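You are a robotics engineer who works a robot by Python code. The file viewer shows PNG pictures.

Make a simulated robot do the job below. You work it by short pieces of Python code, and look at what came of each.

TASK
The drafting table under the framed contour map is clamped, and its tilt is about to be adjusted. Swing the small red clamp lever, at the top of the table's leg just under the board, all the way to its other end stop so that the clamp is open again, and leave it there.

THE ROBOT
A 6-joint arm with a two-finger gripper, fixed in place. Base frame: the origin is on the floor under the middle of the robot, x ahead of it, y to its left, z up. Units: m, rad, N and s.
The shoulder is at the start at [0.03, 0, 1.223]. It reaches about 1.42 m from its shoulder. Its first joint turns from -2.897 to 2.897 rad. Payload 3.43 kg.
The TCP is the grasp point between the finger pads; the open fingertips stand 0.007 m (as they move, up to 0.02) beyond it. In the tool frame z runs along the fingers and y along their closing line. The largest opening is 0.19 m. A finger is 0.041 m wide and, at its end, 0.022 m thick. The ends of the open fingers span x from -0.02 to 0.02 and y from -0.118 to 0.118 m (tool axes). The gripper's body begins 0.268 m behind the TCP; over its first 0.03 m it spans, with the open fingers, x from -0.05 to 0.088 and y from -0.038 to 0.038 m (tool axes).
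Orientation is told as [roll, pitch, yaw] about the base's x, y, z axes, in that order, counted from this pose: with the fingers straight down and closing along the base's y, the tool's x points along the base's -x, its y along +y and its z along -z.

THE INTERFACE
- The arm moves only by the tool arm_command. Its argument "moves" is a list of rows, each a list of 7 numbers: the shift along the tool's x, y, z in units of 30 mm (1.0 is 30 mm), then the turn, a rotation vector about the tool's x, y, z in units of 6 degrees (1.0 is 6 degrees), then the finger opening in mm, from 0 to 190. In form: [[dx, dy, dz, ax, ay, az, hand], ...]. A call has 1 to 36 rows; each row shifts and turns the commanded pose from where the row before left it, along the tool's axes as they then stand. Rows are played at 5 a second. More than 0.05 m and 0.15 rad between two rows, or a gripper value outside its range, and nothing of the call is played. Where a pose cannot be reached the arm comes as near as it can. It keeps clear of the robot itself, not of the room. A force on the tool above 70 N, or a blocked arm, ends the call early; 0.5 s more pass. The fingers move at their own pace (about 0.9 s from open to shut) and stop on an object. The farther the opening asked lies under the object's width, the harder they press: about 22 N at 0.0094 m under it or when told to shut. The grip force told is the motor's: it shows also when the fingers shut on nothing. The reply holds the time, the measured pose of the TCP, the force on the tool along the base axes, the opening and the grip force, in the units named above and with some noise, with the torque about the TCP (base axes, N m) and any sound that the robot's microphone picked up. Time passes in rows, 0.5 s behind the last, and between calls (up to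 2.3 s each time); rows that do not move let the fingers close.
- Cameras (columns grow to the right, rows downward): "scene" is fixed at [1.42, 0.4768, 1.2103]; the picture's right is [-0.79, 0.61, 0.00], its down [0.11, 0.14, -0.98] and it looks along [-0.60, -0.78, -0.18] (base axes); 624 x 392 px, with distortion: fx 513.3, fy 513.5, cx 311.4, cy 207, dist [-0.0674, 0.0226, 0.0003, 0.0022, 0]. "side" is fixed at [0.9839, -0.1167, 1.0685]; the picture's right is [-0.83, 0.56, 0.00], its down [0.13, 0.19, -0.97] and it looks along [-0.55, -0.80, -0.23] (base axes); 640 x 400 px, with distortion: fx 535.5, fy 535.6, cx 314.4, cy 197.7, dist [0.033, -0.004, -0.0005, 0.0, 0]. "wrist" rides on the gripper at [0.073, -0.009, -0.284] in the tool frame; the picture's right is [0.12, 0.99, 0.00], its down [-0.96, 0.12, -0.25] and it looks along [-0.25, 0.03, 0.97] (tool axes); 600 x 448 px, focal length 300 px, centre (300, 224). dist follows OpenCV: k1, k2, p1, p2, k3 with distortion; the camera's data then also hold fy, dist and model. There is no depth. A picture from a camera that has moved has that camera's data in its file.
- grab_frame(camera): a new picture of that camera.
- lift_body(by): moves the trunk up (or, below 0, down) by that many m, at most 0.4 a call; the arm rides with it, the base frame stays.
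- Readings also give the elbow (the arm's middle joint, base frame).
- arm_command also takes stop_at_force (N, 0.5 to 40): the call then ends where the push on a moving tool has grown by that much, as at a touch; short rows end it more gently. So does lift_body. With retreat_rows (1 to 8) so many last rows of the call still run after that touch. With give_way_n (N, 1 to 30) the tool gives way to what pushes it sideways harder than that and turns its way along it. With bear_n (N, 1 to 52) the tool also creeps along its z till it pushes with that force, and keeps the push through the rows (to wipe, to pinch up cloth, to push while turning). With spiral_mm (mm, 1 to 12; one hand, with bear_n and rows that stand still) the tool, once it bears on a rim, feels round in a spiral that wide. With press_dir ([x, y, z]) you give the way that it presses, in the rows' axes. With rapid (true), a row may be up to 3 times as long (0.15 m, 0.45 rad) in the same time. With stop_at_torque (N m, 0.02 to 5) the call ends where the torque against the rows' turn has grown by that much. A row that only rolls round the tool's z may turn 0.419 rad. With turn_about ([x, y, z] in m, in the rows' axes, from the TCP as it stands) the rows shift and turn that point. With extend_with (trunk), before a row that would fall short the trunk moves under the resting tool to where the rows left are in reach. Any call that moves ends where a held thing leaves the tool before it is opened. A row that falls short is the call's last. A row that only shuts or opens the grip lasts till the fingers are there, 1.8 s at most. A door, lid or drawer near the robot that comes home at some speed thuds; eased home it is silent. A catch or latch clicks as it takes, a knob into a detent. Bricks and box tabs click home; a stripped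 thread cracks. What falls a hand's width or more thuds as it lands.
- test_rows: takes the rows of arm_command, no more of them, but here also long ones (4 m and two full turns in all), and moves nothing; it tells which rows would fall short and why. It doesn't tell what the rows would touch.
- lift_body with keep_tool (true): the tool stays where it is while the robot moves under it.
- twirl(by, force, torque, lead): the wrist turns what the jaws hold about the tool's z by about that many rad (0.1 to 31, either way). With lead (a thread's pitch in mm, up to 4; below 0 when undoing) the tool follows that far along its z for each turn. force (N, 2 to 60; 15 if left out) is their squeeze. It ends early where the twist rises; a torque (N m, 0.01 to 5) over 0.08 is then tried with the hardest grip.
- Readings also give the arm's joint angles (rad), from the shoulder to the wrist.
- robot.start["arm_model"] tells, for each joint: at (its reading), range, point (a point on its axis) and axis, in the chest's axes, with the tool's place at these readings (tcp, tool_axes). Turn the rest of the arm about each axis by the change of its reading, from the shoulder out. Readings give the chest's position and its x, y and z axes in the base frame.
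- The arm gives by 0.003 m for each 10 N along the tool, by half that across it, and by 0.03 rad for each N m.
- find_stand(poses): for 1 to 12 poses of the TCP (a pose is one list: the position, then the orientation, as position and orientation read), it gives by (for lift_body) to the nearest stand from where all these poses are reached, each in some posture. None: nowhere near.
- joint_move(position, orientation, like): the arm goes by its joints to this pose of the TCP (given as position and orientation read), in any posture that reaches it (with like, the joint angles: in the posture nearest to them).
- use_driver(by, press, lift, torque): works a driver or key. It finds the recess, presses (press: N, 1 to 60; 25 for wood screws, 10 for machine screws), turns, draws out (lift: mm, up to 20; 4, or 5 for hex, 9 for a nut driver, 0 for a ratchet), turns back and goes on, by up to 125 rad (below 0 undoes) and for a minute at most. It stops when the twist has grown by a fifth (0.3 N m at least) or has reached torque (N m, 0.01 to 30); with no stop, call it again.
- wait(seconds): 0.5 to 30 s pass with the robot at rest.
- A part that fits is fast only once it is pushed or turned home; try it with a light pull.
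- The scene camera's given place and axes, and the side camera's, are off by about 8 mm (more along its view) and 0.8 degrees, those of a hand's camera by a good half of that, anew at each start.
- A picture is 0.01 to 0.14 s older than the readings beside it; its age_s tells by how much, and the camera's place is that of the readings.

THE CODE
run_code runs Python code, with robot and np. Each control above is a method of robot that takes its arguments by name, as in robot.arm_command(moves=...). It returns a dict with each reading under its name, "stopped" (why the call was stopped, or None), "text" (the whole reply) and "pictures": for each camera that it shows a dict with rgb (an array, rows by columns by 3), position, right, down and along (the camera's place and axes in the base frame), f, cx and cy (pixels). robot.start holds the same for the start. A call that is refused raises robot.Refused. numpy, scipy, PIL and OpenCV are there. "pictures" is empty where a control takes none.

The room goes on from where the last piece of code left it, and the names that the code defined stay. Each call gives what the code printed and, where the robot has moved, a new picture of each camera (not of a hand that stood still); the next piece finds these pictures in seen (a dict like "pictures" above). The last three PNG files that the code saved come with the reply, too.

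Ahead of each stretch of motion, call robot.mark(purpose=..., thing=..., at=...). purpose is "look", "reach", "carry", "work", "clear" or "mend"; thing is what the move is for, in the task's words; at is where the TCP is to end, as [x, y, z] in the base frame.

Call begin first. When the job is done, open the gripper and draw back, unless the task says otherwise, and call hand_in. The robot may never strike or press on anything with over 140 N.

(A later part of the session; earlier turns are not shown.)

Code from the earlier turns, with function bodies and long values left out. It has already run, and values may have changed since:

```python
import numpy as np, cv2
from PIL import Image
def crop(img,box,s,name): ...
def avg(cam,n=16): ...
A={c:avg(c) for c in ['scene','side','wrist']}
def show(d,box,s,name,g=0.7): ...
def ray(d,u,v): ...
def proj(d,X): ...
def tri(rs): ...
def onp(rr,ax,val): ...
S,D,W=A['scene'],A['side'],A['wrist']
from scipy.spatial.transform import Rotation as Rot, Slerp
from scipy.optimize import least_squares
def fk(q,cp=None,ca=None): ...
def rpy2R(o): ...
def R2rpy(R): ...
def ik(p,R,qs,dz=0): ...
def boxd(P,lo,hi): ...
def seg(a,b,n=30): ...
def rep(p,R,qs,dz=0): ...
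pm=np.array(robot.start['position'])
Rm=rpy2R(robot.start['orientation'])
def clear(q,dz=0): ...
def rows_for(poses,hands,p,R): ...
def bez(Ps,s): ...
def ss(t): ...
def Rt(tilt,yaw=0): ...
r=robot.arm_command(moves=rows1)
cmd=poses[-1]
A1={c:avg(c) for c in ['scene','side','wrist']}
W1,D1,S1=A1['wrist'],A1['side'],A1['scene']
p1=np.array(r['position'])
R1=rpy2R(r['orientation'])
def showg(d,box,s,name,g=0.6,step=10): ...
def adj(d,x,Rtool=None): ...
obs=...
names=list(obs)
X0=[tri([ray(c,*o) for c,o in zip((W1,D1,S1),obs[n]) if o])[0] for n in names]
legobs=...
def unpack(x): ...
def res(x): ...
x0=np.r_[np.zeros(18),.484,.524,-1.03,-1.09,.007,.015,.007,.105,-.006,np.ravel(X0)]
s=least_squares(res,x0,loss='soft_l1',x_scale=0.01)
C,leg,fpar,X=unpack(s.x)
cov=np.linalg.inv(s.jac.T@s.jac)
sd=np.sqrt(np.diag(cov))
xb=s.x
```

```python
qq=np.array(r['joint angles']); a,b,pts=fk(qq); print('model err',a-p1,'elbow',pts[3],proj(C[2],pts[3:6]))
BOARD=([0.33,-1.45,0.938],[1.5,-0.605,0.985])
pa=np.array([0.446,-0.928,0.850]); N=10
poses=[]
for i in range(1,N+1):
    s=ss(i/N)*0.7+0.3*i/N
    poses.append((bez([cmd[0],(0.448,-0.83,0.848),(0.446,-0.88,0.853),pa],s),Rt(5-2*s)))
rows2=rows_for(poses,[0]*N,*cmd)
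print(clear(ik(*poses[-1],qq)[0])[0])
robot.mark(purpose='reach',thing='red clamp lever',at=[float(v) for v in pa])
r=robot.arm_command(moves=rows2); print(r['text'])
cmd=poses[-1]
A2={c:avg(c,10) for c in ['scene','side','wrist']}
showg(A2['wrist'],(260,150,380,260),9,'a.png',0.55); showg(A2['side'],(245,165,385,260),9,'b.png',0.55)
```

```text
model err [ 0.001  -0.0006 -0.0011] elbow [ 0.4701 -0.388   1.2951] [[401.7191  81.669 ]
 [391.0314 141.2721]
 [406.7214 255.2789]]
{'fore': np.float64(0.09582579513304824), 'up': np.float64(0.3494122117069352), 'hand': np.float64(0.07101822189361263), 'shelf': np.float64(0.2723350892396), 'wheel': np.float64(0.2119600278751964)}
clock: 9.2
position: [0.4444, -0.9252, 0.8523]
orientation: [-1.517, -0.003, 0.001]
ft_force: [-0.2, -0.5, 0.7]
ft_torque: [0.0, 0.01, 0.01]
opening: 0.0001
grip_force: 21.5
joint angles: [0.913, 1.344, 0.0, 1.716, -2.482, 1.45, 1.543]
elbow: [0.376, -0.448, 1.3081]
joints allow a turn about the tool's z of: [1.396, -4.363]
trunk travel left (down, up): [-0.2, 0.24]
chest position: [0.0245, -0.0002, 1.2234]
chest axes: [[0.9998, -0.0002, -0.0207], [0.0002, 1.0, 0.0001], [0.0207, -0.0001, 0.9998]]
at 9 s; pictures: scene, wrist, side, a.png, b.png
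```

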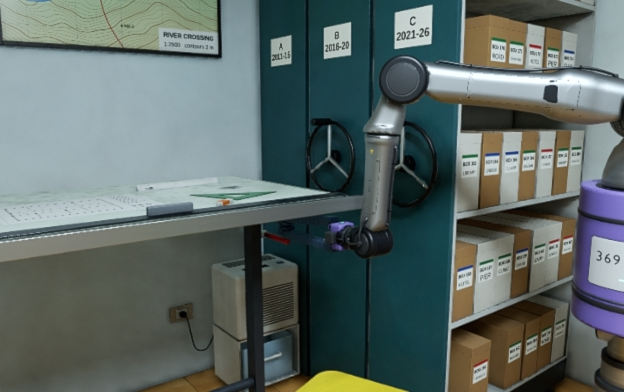

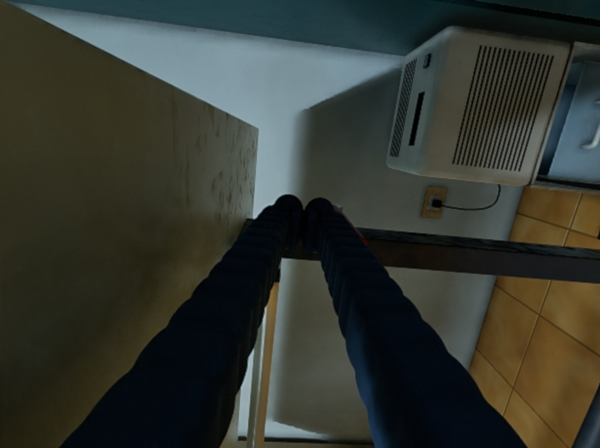

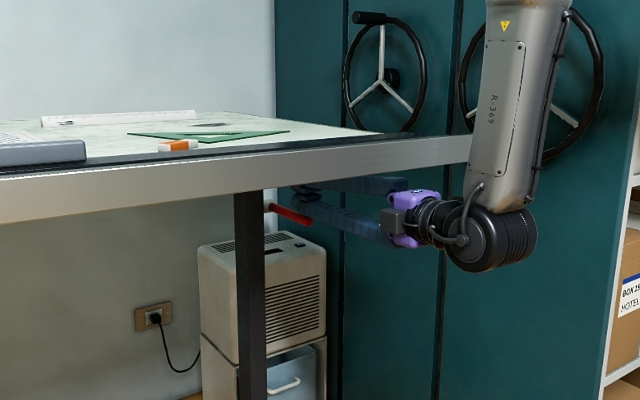

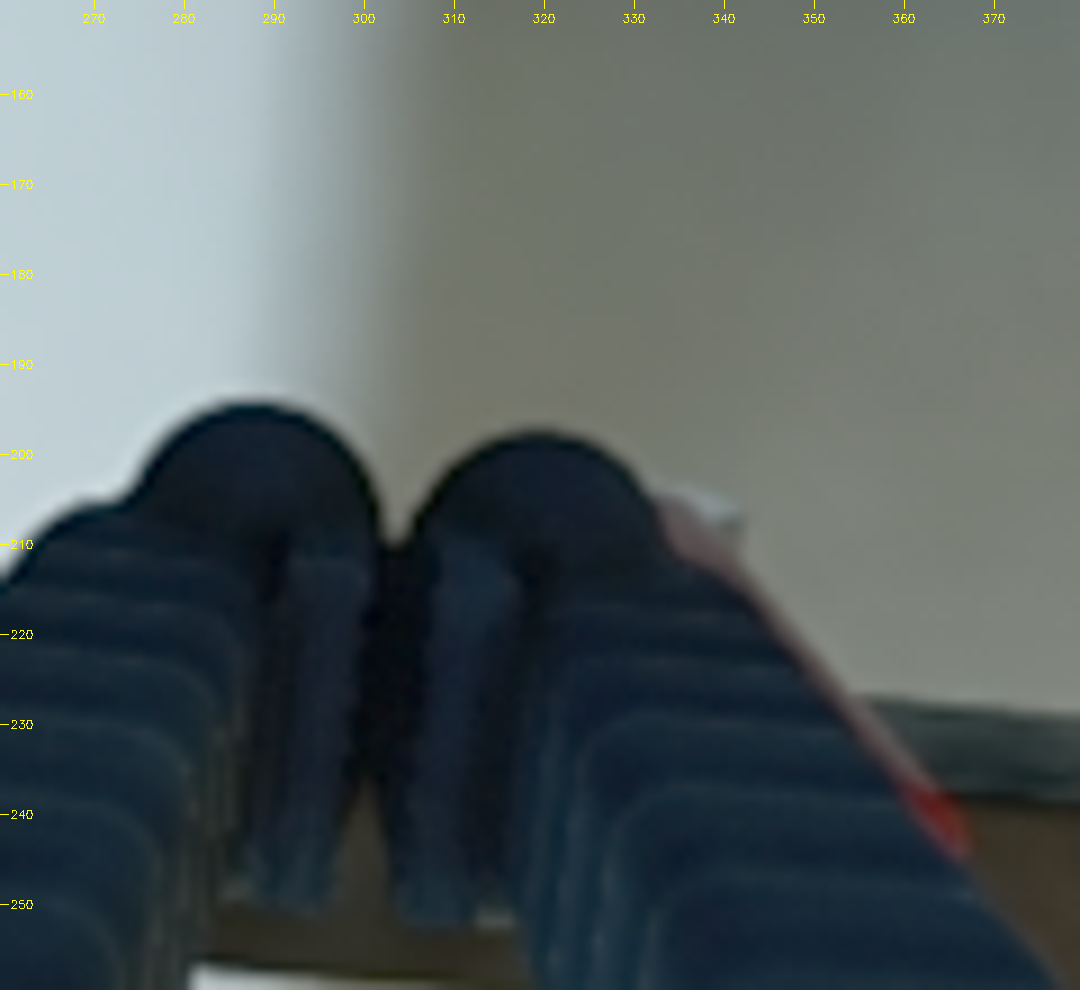

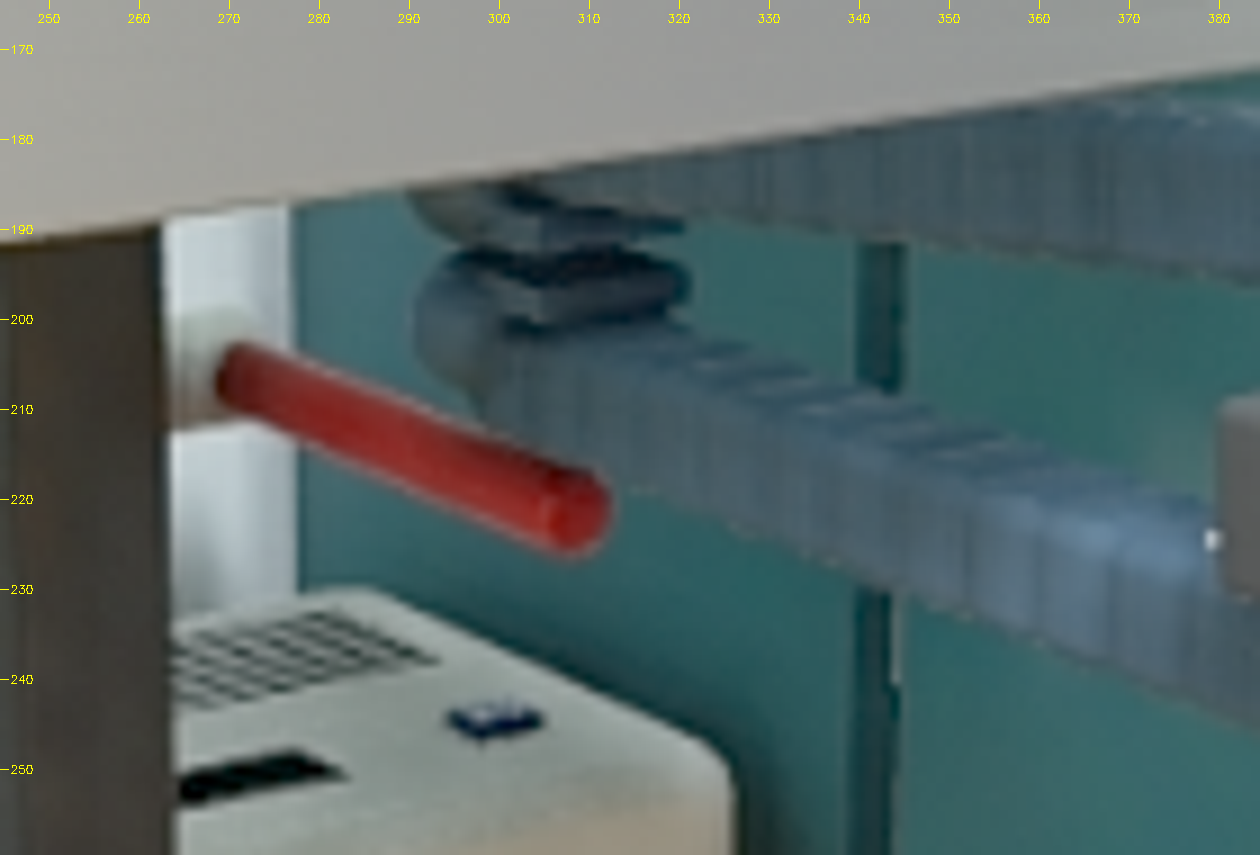

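```python
p2=np.array(r['position']);R2=rpy2R(r['orientation'])
W2=adj(A2['wrist'],xb[:6],R2)
g=dict(zip(names,X))
print('pred tip',proj(W2,g['tip']),'root',proj(W2,g['root']),'plug',proj(W2,g['plug']),'btn',proj(W2,g['btn']))
print('tip tri',tri([ray(W2,359,243.5),ray(C[1],308.7,221.3)]))
print('ball side',proj(C[1],p2+R2@np.array([-fpar[0],fpar[1],fpar[2]])))
HUB=np.array([0.447,-1.056,0.799]); RC=0.124; DN=0.0215; BALL=np.array([0,0.016,0.008])
def arc(th,tilt=None):
    t=np.radians(th)
    tilt=3-14*np.clip(th/90,0,1.15) if tilt is None else tilt
    R=Rt(tilt)
    c=HUB+RC*np.array([0,np.cos(t),-np.sin(t)])+DN*np.array([0,np.sin(t),np.cos(t)])
    return c-R@BALL,R
q=np.array(r['joint angles'])
for th in (-5,0,15,30,45,60,75,90,100):
    p,R=arc(th);q,e=ik(p,R,q);c,pts=clear(q)
    print(th,p.round(3),q.round(2),'e%.3f'%e,{k:round(float(v),3) for k,v in c.items()},pts[3].round(2),pts[5].round(2))
print(robot.test_rows(moves=rows_for([arc(t) for t in range(0,101,5)],[0]*21,*cmd))['text'])
```

```text
pred tip [[359.2273 239.9246]] root [[333.332 209.35 ]] plug [[435.3793 203.1383]] btn [[425.9706  61.454 ]]
tip tri (array([ 0.4497, -0.9028,  0.7994]), [np.float64(0.0002325998277851004), np.float64(0.00023259982778504307)])
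ball side [[296.7067 199.8302]]
-5 [ 0.447 -0.927  0.848] [ 0.91  1.35  0.    1.7  -2.48  1.45  1.54] e0.000 {'fore': 0.097, 'up': 0.348, 'hand': 0.073, 'shelf': 0.273, 'wheel': 0.213} [ 0.41 -0.45  1.29] [ 0.45 -0.51  0.87]
0 [ 0.447 -0.925  0.837] [ 0.91  1.37  0.    1.69 -2.48  1.45  1.54] e0.000 {'fore': 0.099, 'up': 0.338, 'hand': 0.084, 'shelf': 0.274, 'wheel': 0.214} [ 0.41 -0.45  1.28] [ 0.45 -0.51  0.86]
15 [ 0.447 -0.923  0.804] [ 0.9   1.46  0.    1.62 -2.47  1.5   1.55] e0.000 {'fore': 0.104, 'up': 0.295, 'hand': 0.131, 'shelf': 0.275, 'wheel': 0.212} [ 0.41 -0.45  1.24] [ 0.45 -0.51  0.81]
30 [ 0.447 -0.929  0.771] [ 0.91  1.54  0.    1.51 -2.48  1.53  1.54] e0.000 {'fore': 0.102, 'up': 0.253, 'hand': 0.174, 'shelf': 0.272, 'wheel': 0.206} [ 0.41 -0.45  1.19] [ 0.45 -0.51  0.76]
45 [ 0.447 -0.944  0.742] [ 0.92  1.63  0.    1.38 -2.49  1.54  1.52] e0.000 {'fore': 0.097, 'up': 0.215, 'hand': 0.214, 'shelf': 0.266, 'wheel': 0.198} [ 0.4  -0.45  1.14] [ 0.45 -0.53  0.71]
60 [ 0.447 -0.966  0.717] [ 0.94  1.72  0.    1.23 -2.51  1.52  1.48] e0.000 {'fore': 0.093, 'up': 0.185, 'hand': 0.248, 'shelf': 0.257, 'wheel': 0.187} [ 0.38 -0.45  1.09] [ 0.45 -0.55  0.67]
75 [ 0.447 -0.993  0.699] [ 0.96  1.81  0.    1.05 -2.54  1.49  1.43] e0.000 {'fore': 0.093, 'up': 0.167, 'hand': 0.276, 'shelf': 0.246, 'wheel': 0.172} [ 0.36 -0.45  1.04] [ 0.45 -0.58  0.64]
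90 [ 0.447 -1.024  0.689] [ 0.99  1.9   0.    0.83 -2.56  1.42  1.37] e0.000 {'fore': 0.104, 'up': 0.166, 'hand': 0.297, 'shelf': 0.234, 'wheel': 0.157} [ 0.34 -0.44  0.99] [ 0.45 -0.62  0.61]
100 [ 0.447 -1.045  0.687] [ 1.01  1.97  0.    0.66 -2.57  1.36  1.32] e0.000 {'fore': 0.121, 'up': 0.177, 'hand': 0.305, 'shelf': 0.226, 'wheel': 0.146} [ 0.32 -0.43  0.95] [ 0.45 -0.64  0.6 ]
every row is in reach
at 9 s; pictures: scene, wrist, side
```

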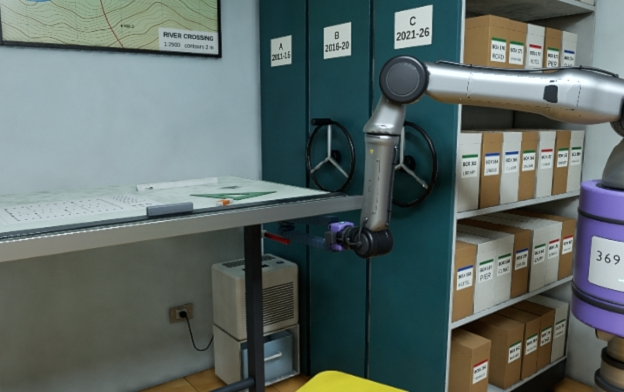

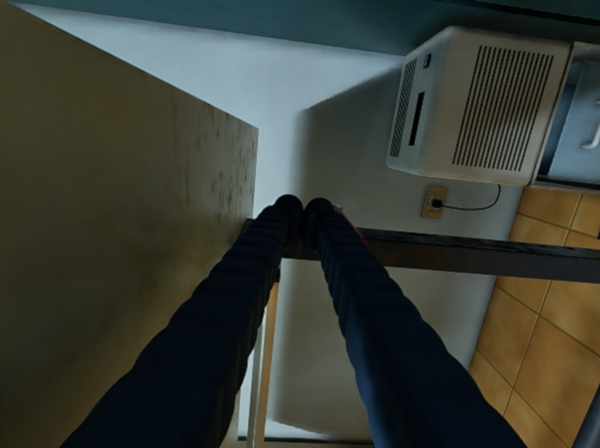

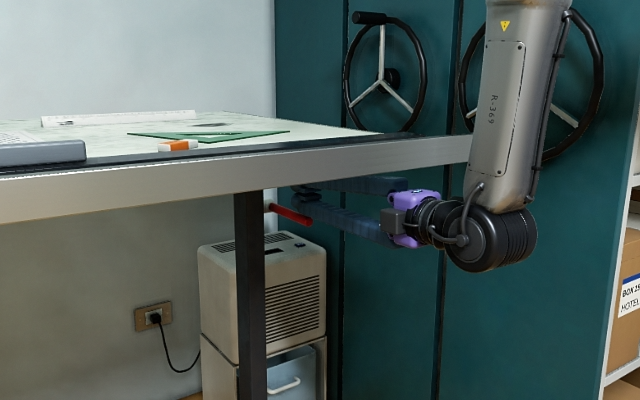

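```python
HUB=np.array([0.449,-1.054,0.799])
ths=list(np.arange(-4,46,2.0))
poses=[arc(t) for t in ths]
rows3=rows_for(poses,[0]*len(poses),*cmd)
robot.mark(purpose='work',thing='red clamp lever',at=[float(v) for v in poses[-1][0]])
r=robot.arm_command(moves=rows3,stop_at_force=12); print(r['text']); print(r['stopped'],poses[-1][0])
if not r['stopped']: cmd=poses[-1]
A3={c:avg(c,8) for c in ['side','wrist']}
showg(A3['wrist'],(260,150,400,280),7,'a.png',0.55); showg(A3['side'],(235,175,385,300),8,'b.png',0.55)
```

```text
clock: 14.7
position: [0.4488, -0.9376, 0.7445]
orientation: [-1.64, -0.002, 0.001]
ft_force: [-0.4, 0.2, 0.0]
ft_torque: [0.01, -0.02, 0.03]
opening: 0.0001
grip_force: 20.3
joint angles: [0.915, 1.628, 0.0, 1.393, -2.485, 1.546, 1.522]
elbow: [0.3744, -0.4512, 1.1448]
joints allow a turn about the tool's z of: [1.396, -4.363]
trunk travel left (down, up): [-0.2, 0.24]
chest position: [0.0244, -0.0003, 1.2234]
chest axes: [[0.9998, -0.0001, -0.0206], [0.0001, 1.0, 0.0001], [0.0206, -0.0001, 0.9998]]
None [ 0.449  -0.9408  0.7438]
at 15 s; pictures: scene, wrist, side, a.png, b.png
```

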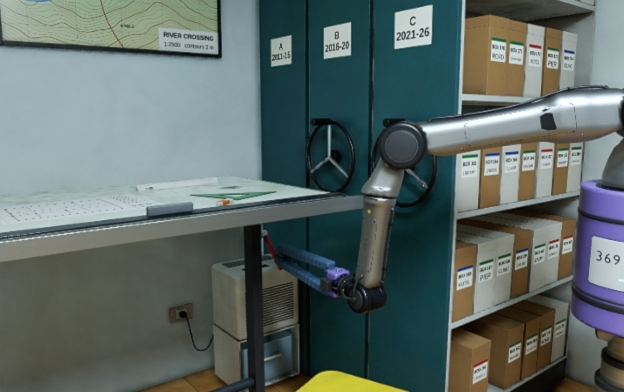

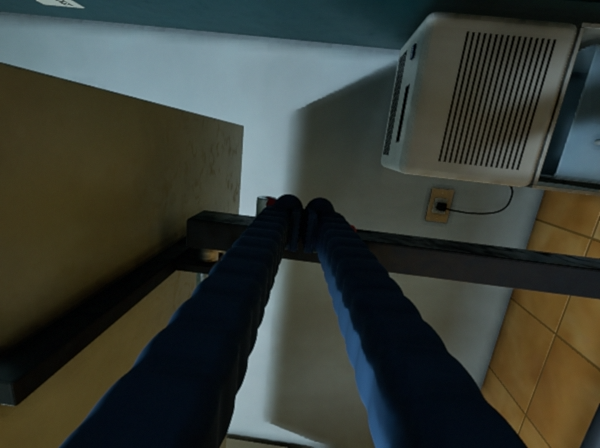

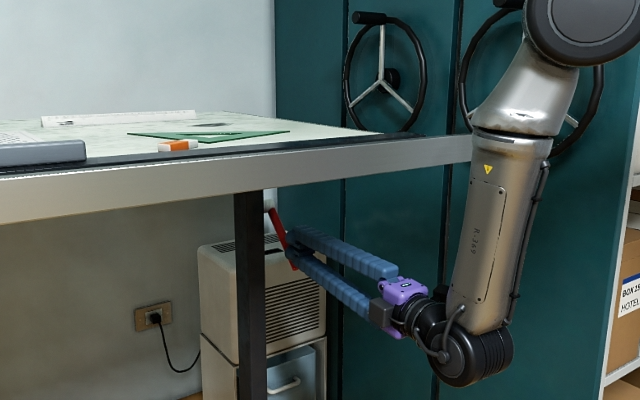

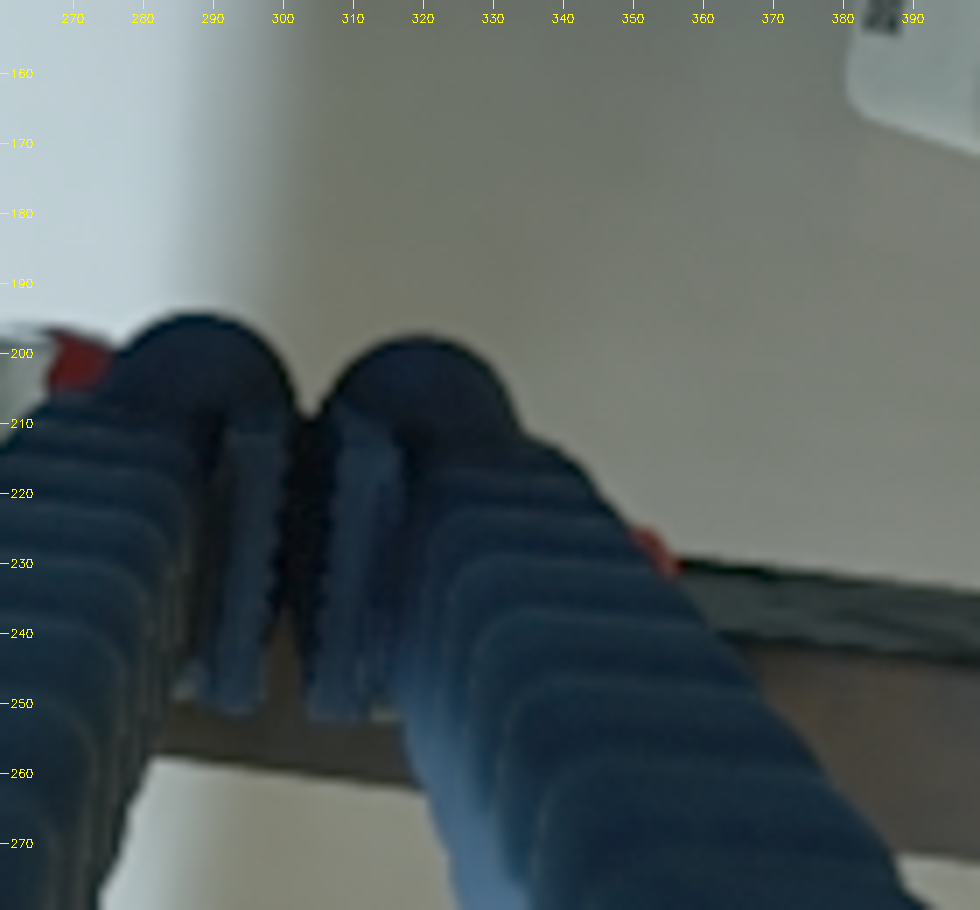

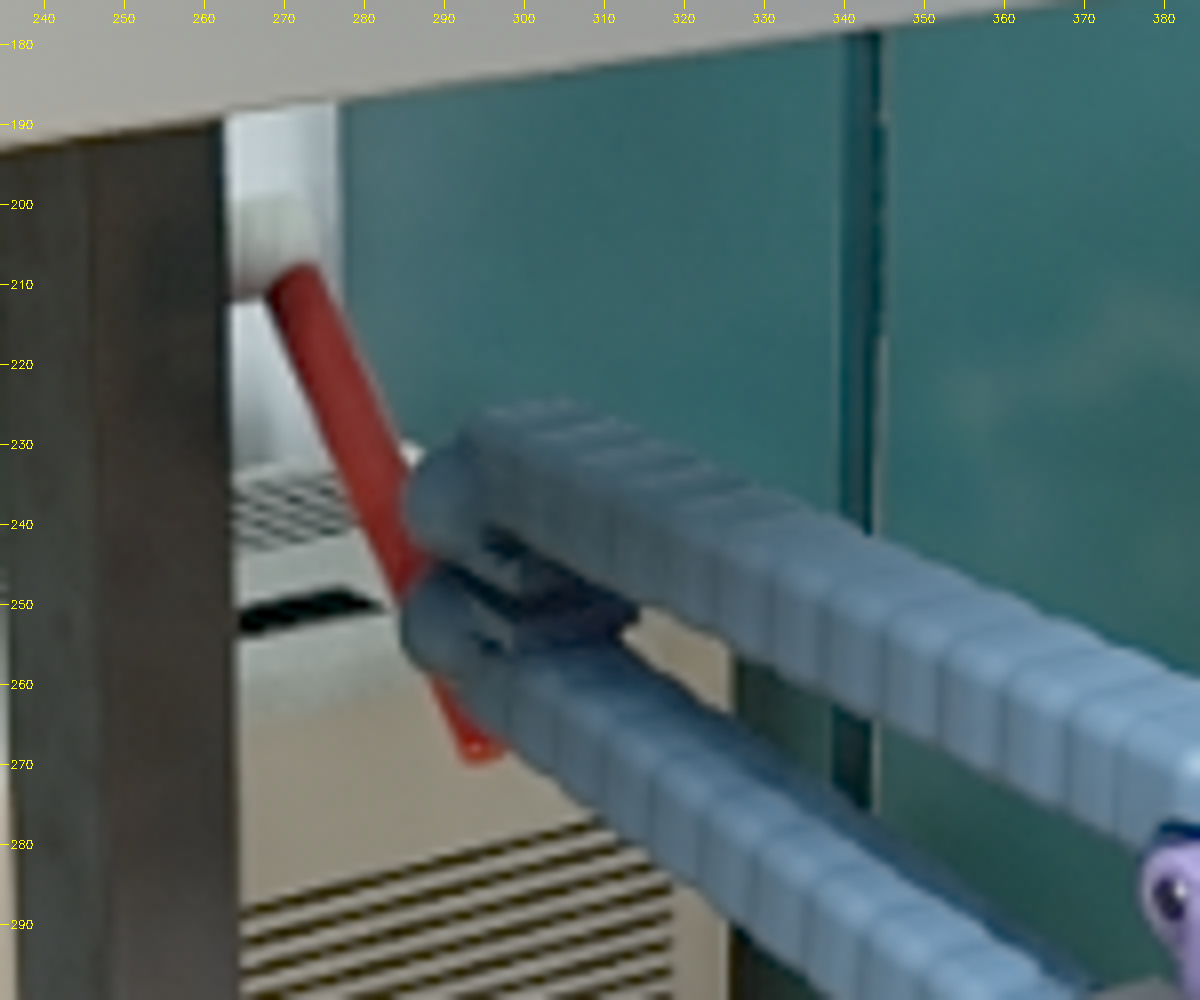

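```python
ths=list(np.linspace(45.6,101.6,36))
poses=[]
for t in ths:
    p,R=arc(t); p[0]=0.449-0.003*min(1,(t-44)/25); poses.append((p,R))
rows4=rows_for(poses,[0]*len(poses),*cmd)
robot.mark(purpose='work',thing='red clamp lever',at=[float(v) for v in arc(90)[0]])
r=robot.arm_command(moves=rows4,stop_at_force=7); print(r['text']); print(r['stopped'])
p4=np.array(r['position']);R4=rpy2R(r['orientation'])
c=p4+R4@BALL-HUB; print('angle by finger',np.degrees(np.arctan2(-c[2],c[1])+np.arcsin(DN/np.hypot(c[1],c[2]))))
A4={c:avg(c,8) for c in ['side','wrist']}
showg(A4['wrist'],(200,150,400,290),6,'a.png',0.55); showg(A4['side'],(225,185,365,310),8,'b.png',0.55)
```

```text
clock: 17.6
position: [0.4461, -0.9619, 0.7186]
orientation: [-1.683, -0.003, -0.005]
ft_force: [-0.2, 0.9, -0.3]
ft_torque: [0.02, 0.02, 0.0]
opening: 0.0001
grip_force: 21.1
joint angles: [0.937, 1.719, 0.0, 1.23, -2.506, 1.527, 1.482]
elbow: [0.3605, -0.4482, 1.0945]
joints allow a turn about the tool's z of: [1.571, -4.363]
trunk travel left (down, up): [-0.2, 0.24]
chest position: [0.0245, -0.0004, 1.2234]
chest axes: [[0.9998, -0.0001, -0.0207], [0.0001, 1.0, 0.0002], [0.0207, -0.0002, 0.9998]]
heard: click
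stopped in row 12: the force on the tool changed by as much as was asked; the commanded pose now lies on the row's line, as far along as the tool got
stopped in row 12: the force on the tool changed by as much as was asked; the commanded pose now lies on the row's line, as far along as the tool got
angle by finger 59.01904514758622
at 18 s; pictures: scene, wrist, side, a.png, b.png
```

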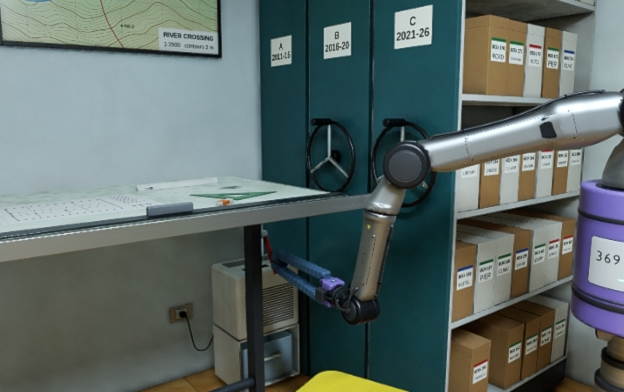

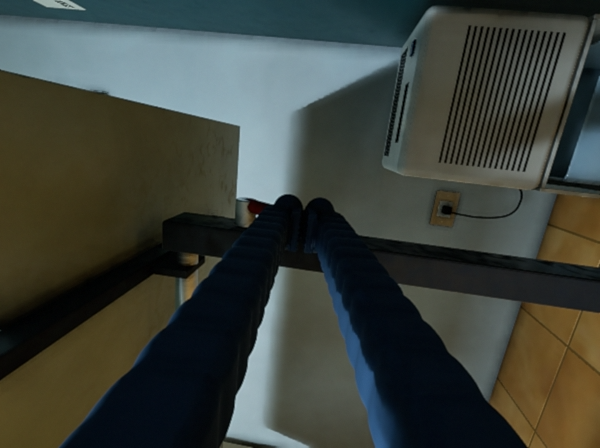

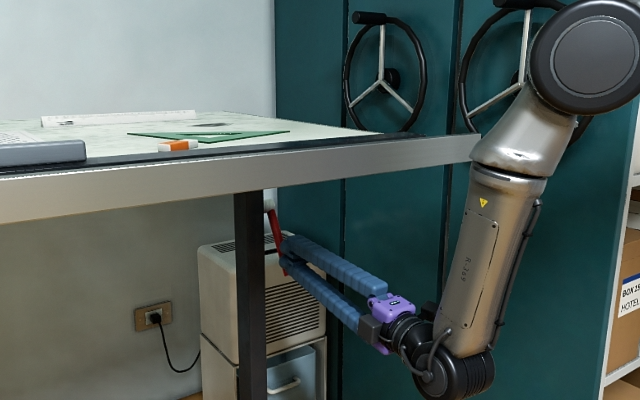

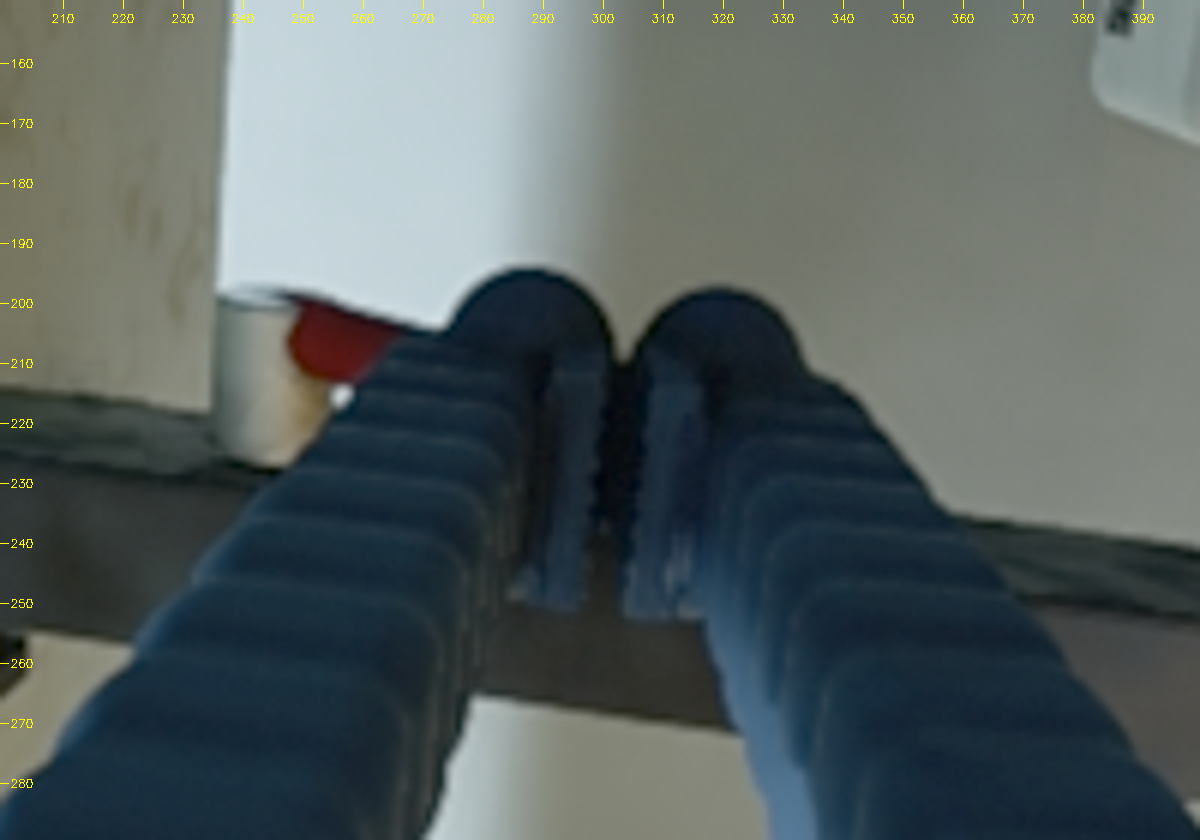

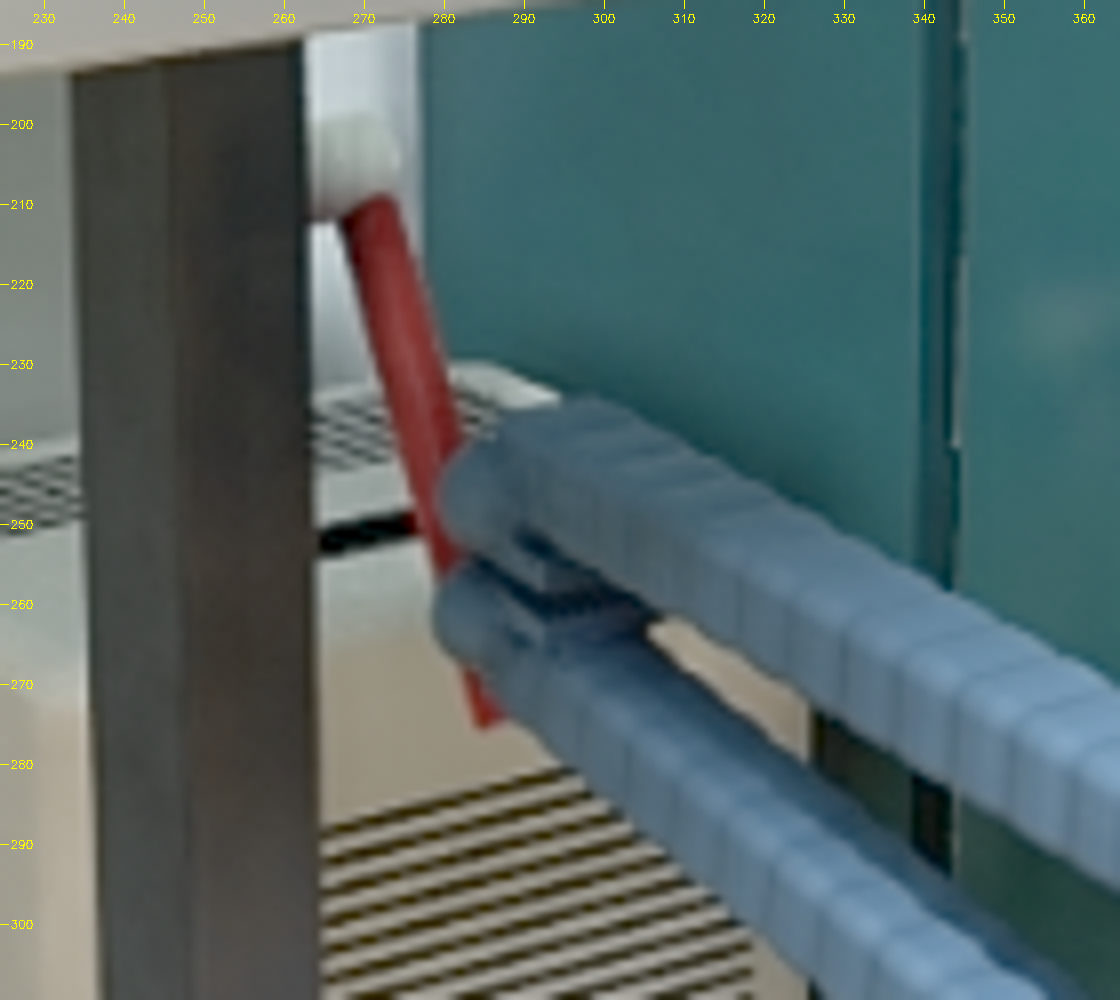

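```python
def lever_angle(d,vs=range(214,236)):
    im=d['rgb']; red=im[...,0]-0.5*(im[...,1]+im[...,2]); pts=[]
    for v in vs:
        w=np.clip(red[v,264:300]-10,0,None)
        if w.sum()>20: pts.append(onp(ray(C[1],(w*np.arange(264,300)).sum()/w.sum(),v),0,0.449))
    pts=np.array(pts); k=np.polyfit(pts[:,2],pts[:,1],1)
    return np.degrees(np.arctan2(1,-k[0])), np.polyval(k,0.799)
print('before',lever_angle(A3['side'],range(213,229)),lever_angle(A4['side']))
ths=list(np.arange(60.5,72,0.7))
poses=[]
for t in ths:
    p,R=arc(t); p[0]=0.447; poses.append((p,R))
rows5=rows_for(poses,[0]*len(poses),p4,R4)
print(np.round(rows5[:2],3))
robot.mark(purpose='work',thing='red clamp lever',at=[float(v) for v in arc(62)[0]])
r=robot.arm_command(moves=rows5,stop_at_force=15); print(r['text'])
p5=np.array(r['position']);R5=rpy2R(r['orientation'])
c=p5+R5@BALL-HUB; print('angle by finger',np.degrees(np.arctan2(-c[2],c[1])+np.arcsin(DN/np.hypot(c[1],c[2]))))
A5={c:avg(c,8) for c in ['side','wrist']}
print('after',lever_angle(A5['side']))
showg(A5['side'],(225,185,365,310),8,'b.png',0.55)
```

```text
before (np.float64(51.7643009230511), np.float64(-1.0440740956813048)) (np.float64(66.39109649509852), np.float64(-1.0449095945456117))
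[[-0.03   0.074  0.078 -0.003 -0.051 -0.023  0.   ]
 [ 0.     0.037  0.035  0.018  0.     0.     0.   ]]
clock: 19.0
position: [0.4469, -0.9636, 0.7183]
orientation: [-1.687, 0.003, 0.006]
ft_force: [0.4, 2.8, 2.3]
ft_torque: [0.02, -0.05, 0.01]
opening: 0.0001
grip_force: 21.2
joint angles: [0.942, 1.724, 0.0, 1.227, -2.522, 1.534, 1.48]
elbow: [0.3548, -0.4502, 1.0912]
joints allow a turn about the tool's z of: [1.571, -4.363]
trunk travel left (down, up): [-0.2, 0.24]
chest position: [0.0244, 0.0, 1.2234]
chest axes: [[0.9998, -0.0001, -0.0206], [0.0001, 1.0, -0.0001], [0.0206, 0.0001, 0.9998]]
stopped in row 4: the force on the tool changed by as much as was asked; the commanded pose now lies on the row's line, as far along as the tool got
angle by finger 59.78216852763132
after (np.float64(66.93896231553688), np.float64(-1.0443117708001375))
at 19 s; pictures: scene, wrist, side, b.png
```

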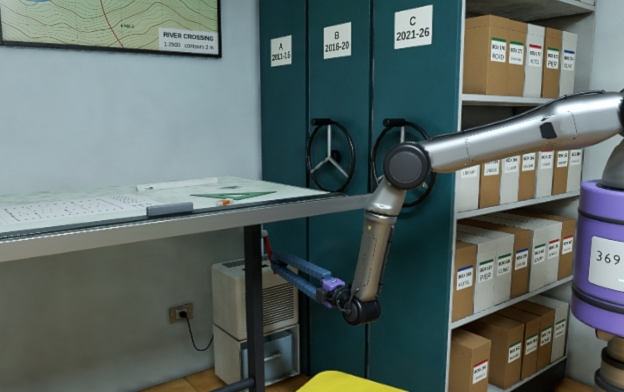

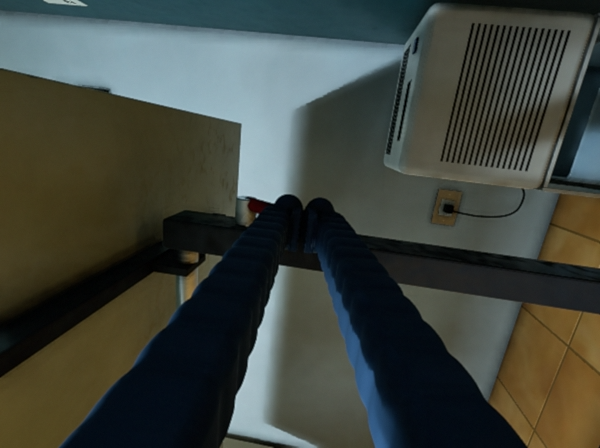

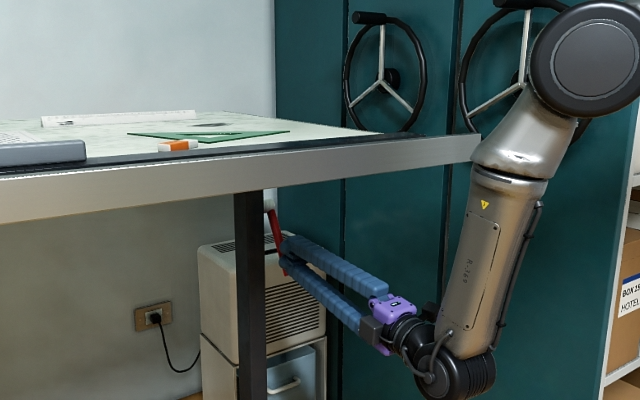

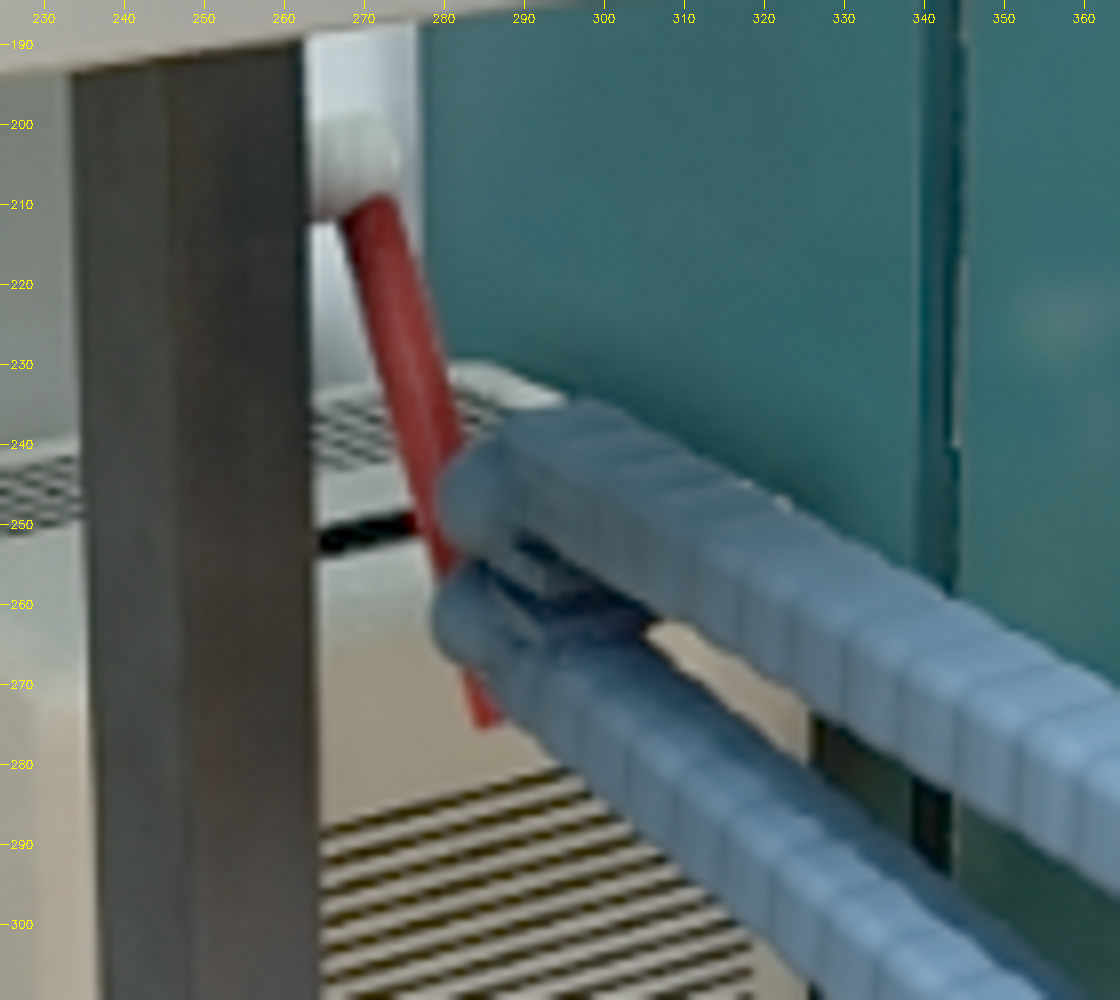

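```python
N=20; pe=np.array([0.46,-0.54,0.75])
sl=Slerp([0,1],Rot.from_matrix([R5,Rt(3)]))
poses=[];hands=[]
for i in range(1,N+1):
    s=ss(i/N)*0.8+0.2*i/N
    p=bez([p5,p5+[0,0.08,0.03],(0.455,-0.70,0.75),pe],s)
    poses.append((p,sl(s).as_matrix())); hands.append(float(np.clip((p[1]+0.86)/0.22,0,1)*190))
rows6=rows_for(poses,hands,p5,R5)
q=np.array(r['joint angles']); mins=[]
for p,R in poses:
    q,e=ik(p,R,q); mins.append([e]+list(clear(q)[0].values()))
print(np.max(mins,0)[0],np.min(mins,0)[1:],q)
t=robot.test_rows(moves=rows6)['text']; print(t)
if 'every row' in t and np.min(mins,0)[1:].min()>0.085:
    robot.mark(purpose='clear',thing='red clamp lever',at=[float(v) for v in pe])
    r=robot.arm_command(moves=rows6); print(r['text'])
    A6={c:avg(c,10) for c in ['side','wrist','scene']}
    print('now',lever_angle(A6['side']))
    showg(A6['side'],(225,185,365,310),8,'b.png',0.55); showg(A6['wrist'],(230,130,400,260),6,'a.png',0.55)
    for c,nm in ((A6['side'],'side'),(A6['scene'],'scene')):
        d=np.abs(c['rgb']-A[nm]['rgb']).mean(2); Image.fromarray(np.clip(d*5,0,255).astype(np.uint8)).save('d_%s.png'%nm) if nm=='scene' else None
```

```text
7.405159751745976e-09 [0.0949 0.1866 0.2097 0.2579 0.1876] [ 0.2942  1.5488  0.      2.0231 -1.8622  1.6454  2.0045]
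every row is in reach
clock: 23.3
position: [0.46, -0.5374, 0.7474]
orientation: [-1.523, -0.004, 0.001]
ft_force: [-1.0, -0.2, -0.8]
ft_torque: [0.0, 0.0, -0.01]
opening: 0.19
grip_force: 0.1
joint angles: [0.288, 1.557, 0.0, 2.016, -1.855, 1.646, 2.009]
elbow: [0.577, -0.162, 1.1847]
joints allow a turn about the tool's z of: [1.047, -4.887]
trunk travel left (down, up): [-0.2, 0.24]
chest position: [0.0247, -0.0001, 1.2234]
chest axes: [[0.9998, 0.0, -0.0209], [0.0, 1.0, 0.0], [0.0209, 0.0, 0.9998]]
now (np.float64(65.42959834449623), np.float64(-1.0452800642464906))
at 23 s; pictures: scene, wrist, side, b.png, a.png, d_scene.png
```

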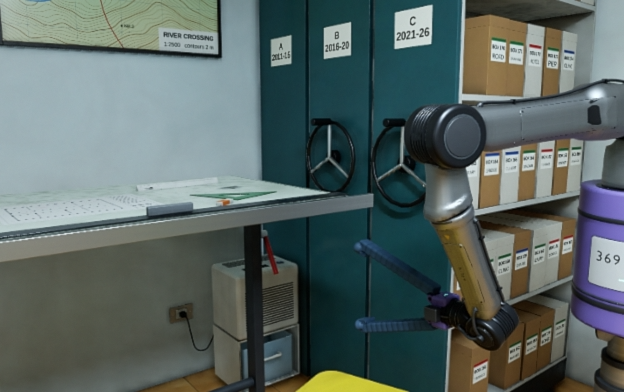

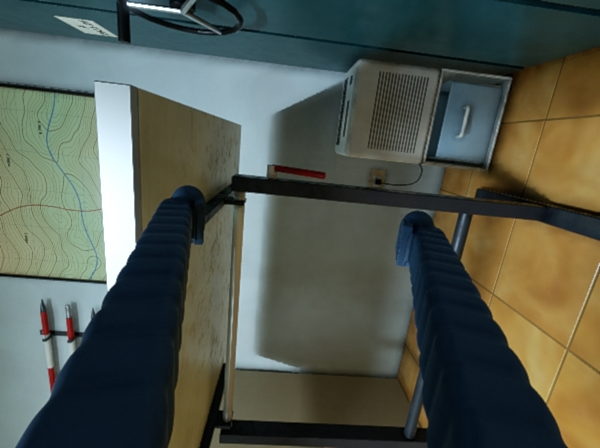

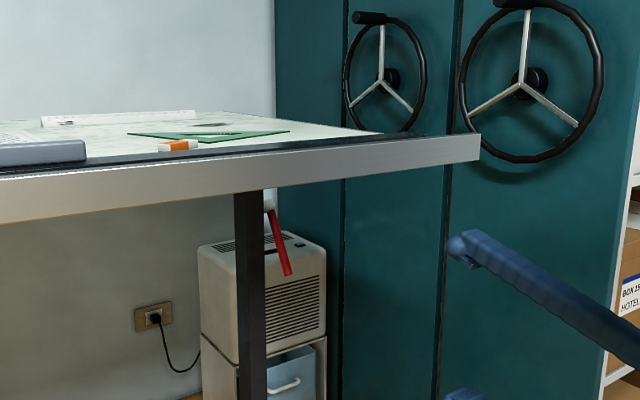

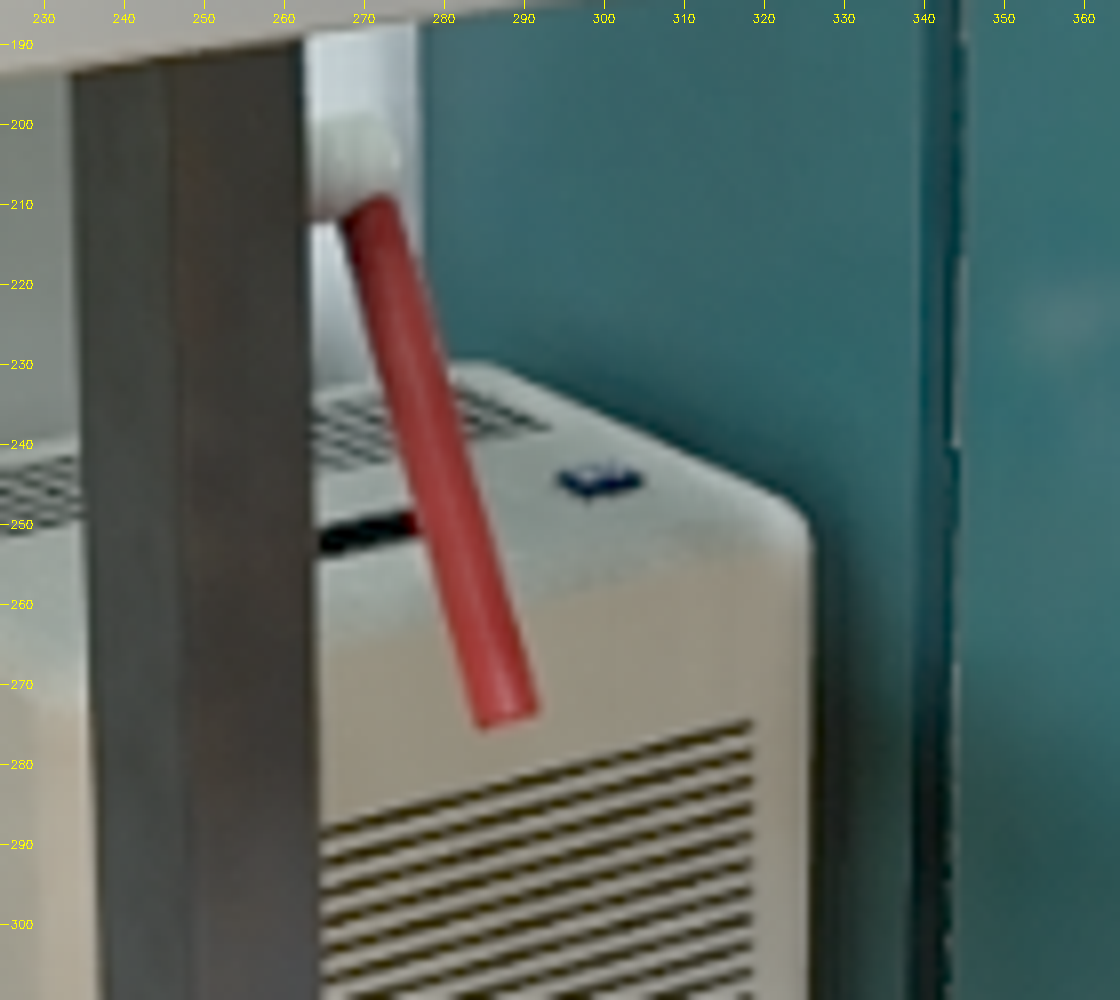

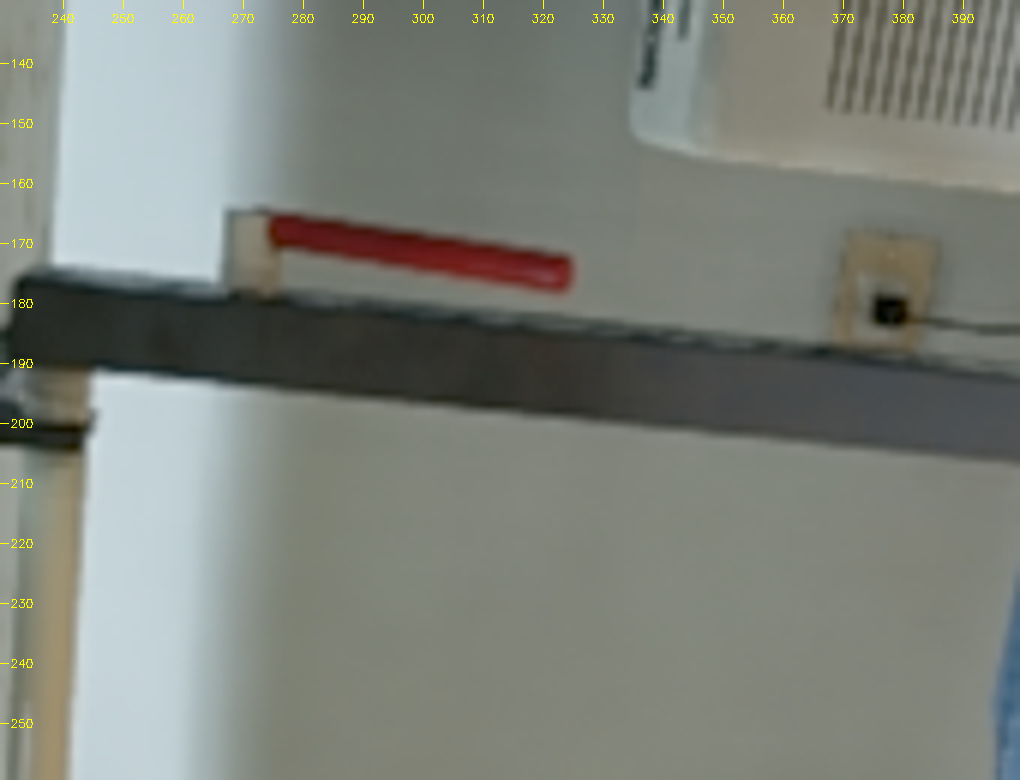

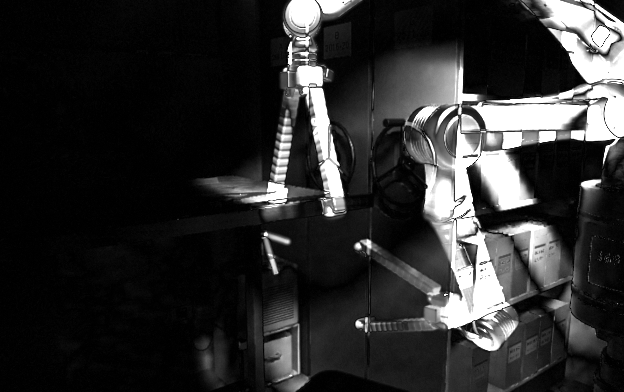

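Request:
hand_in()

```text
Handed in.
```

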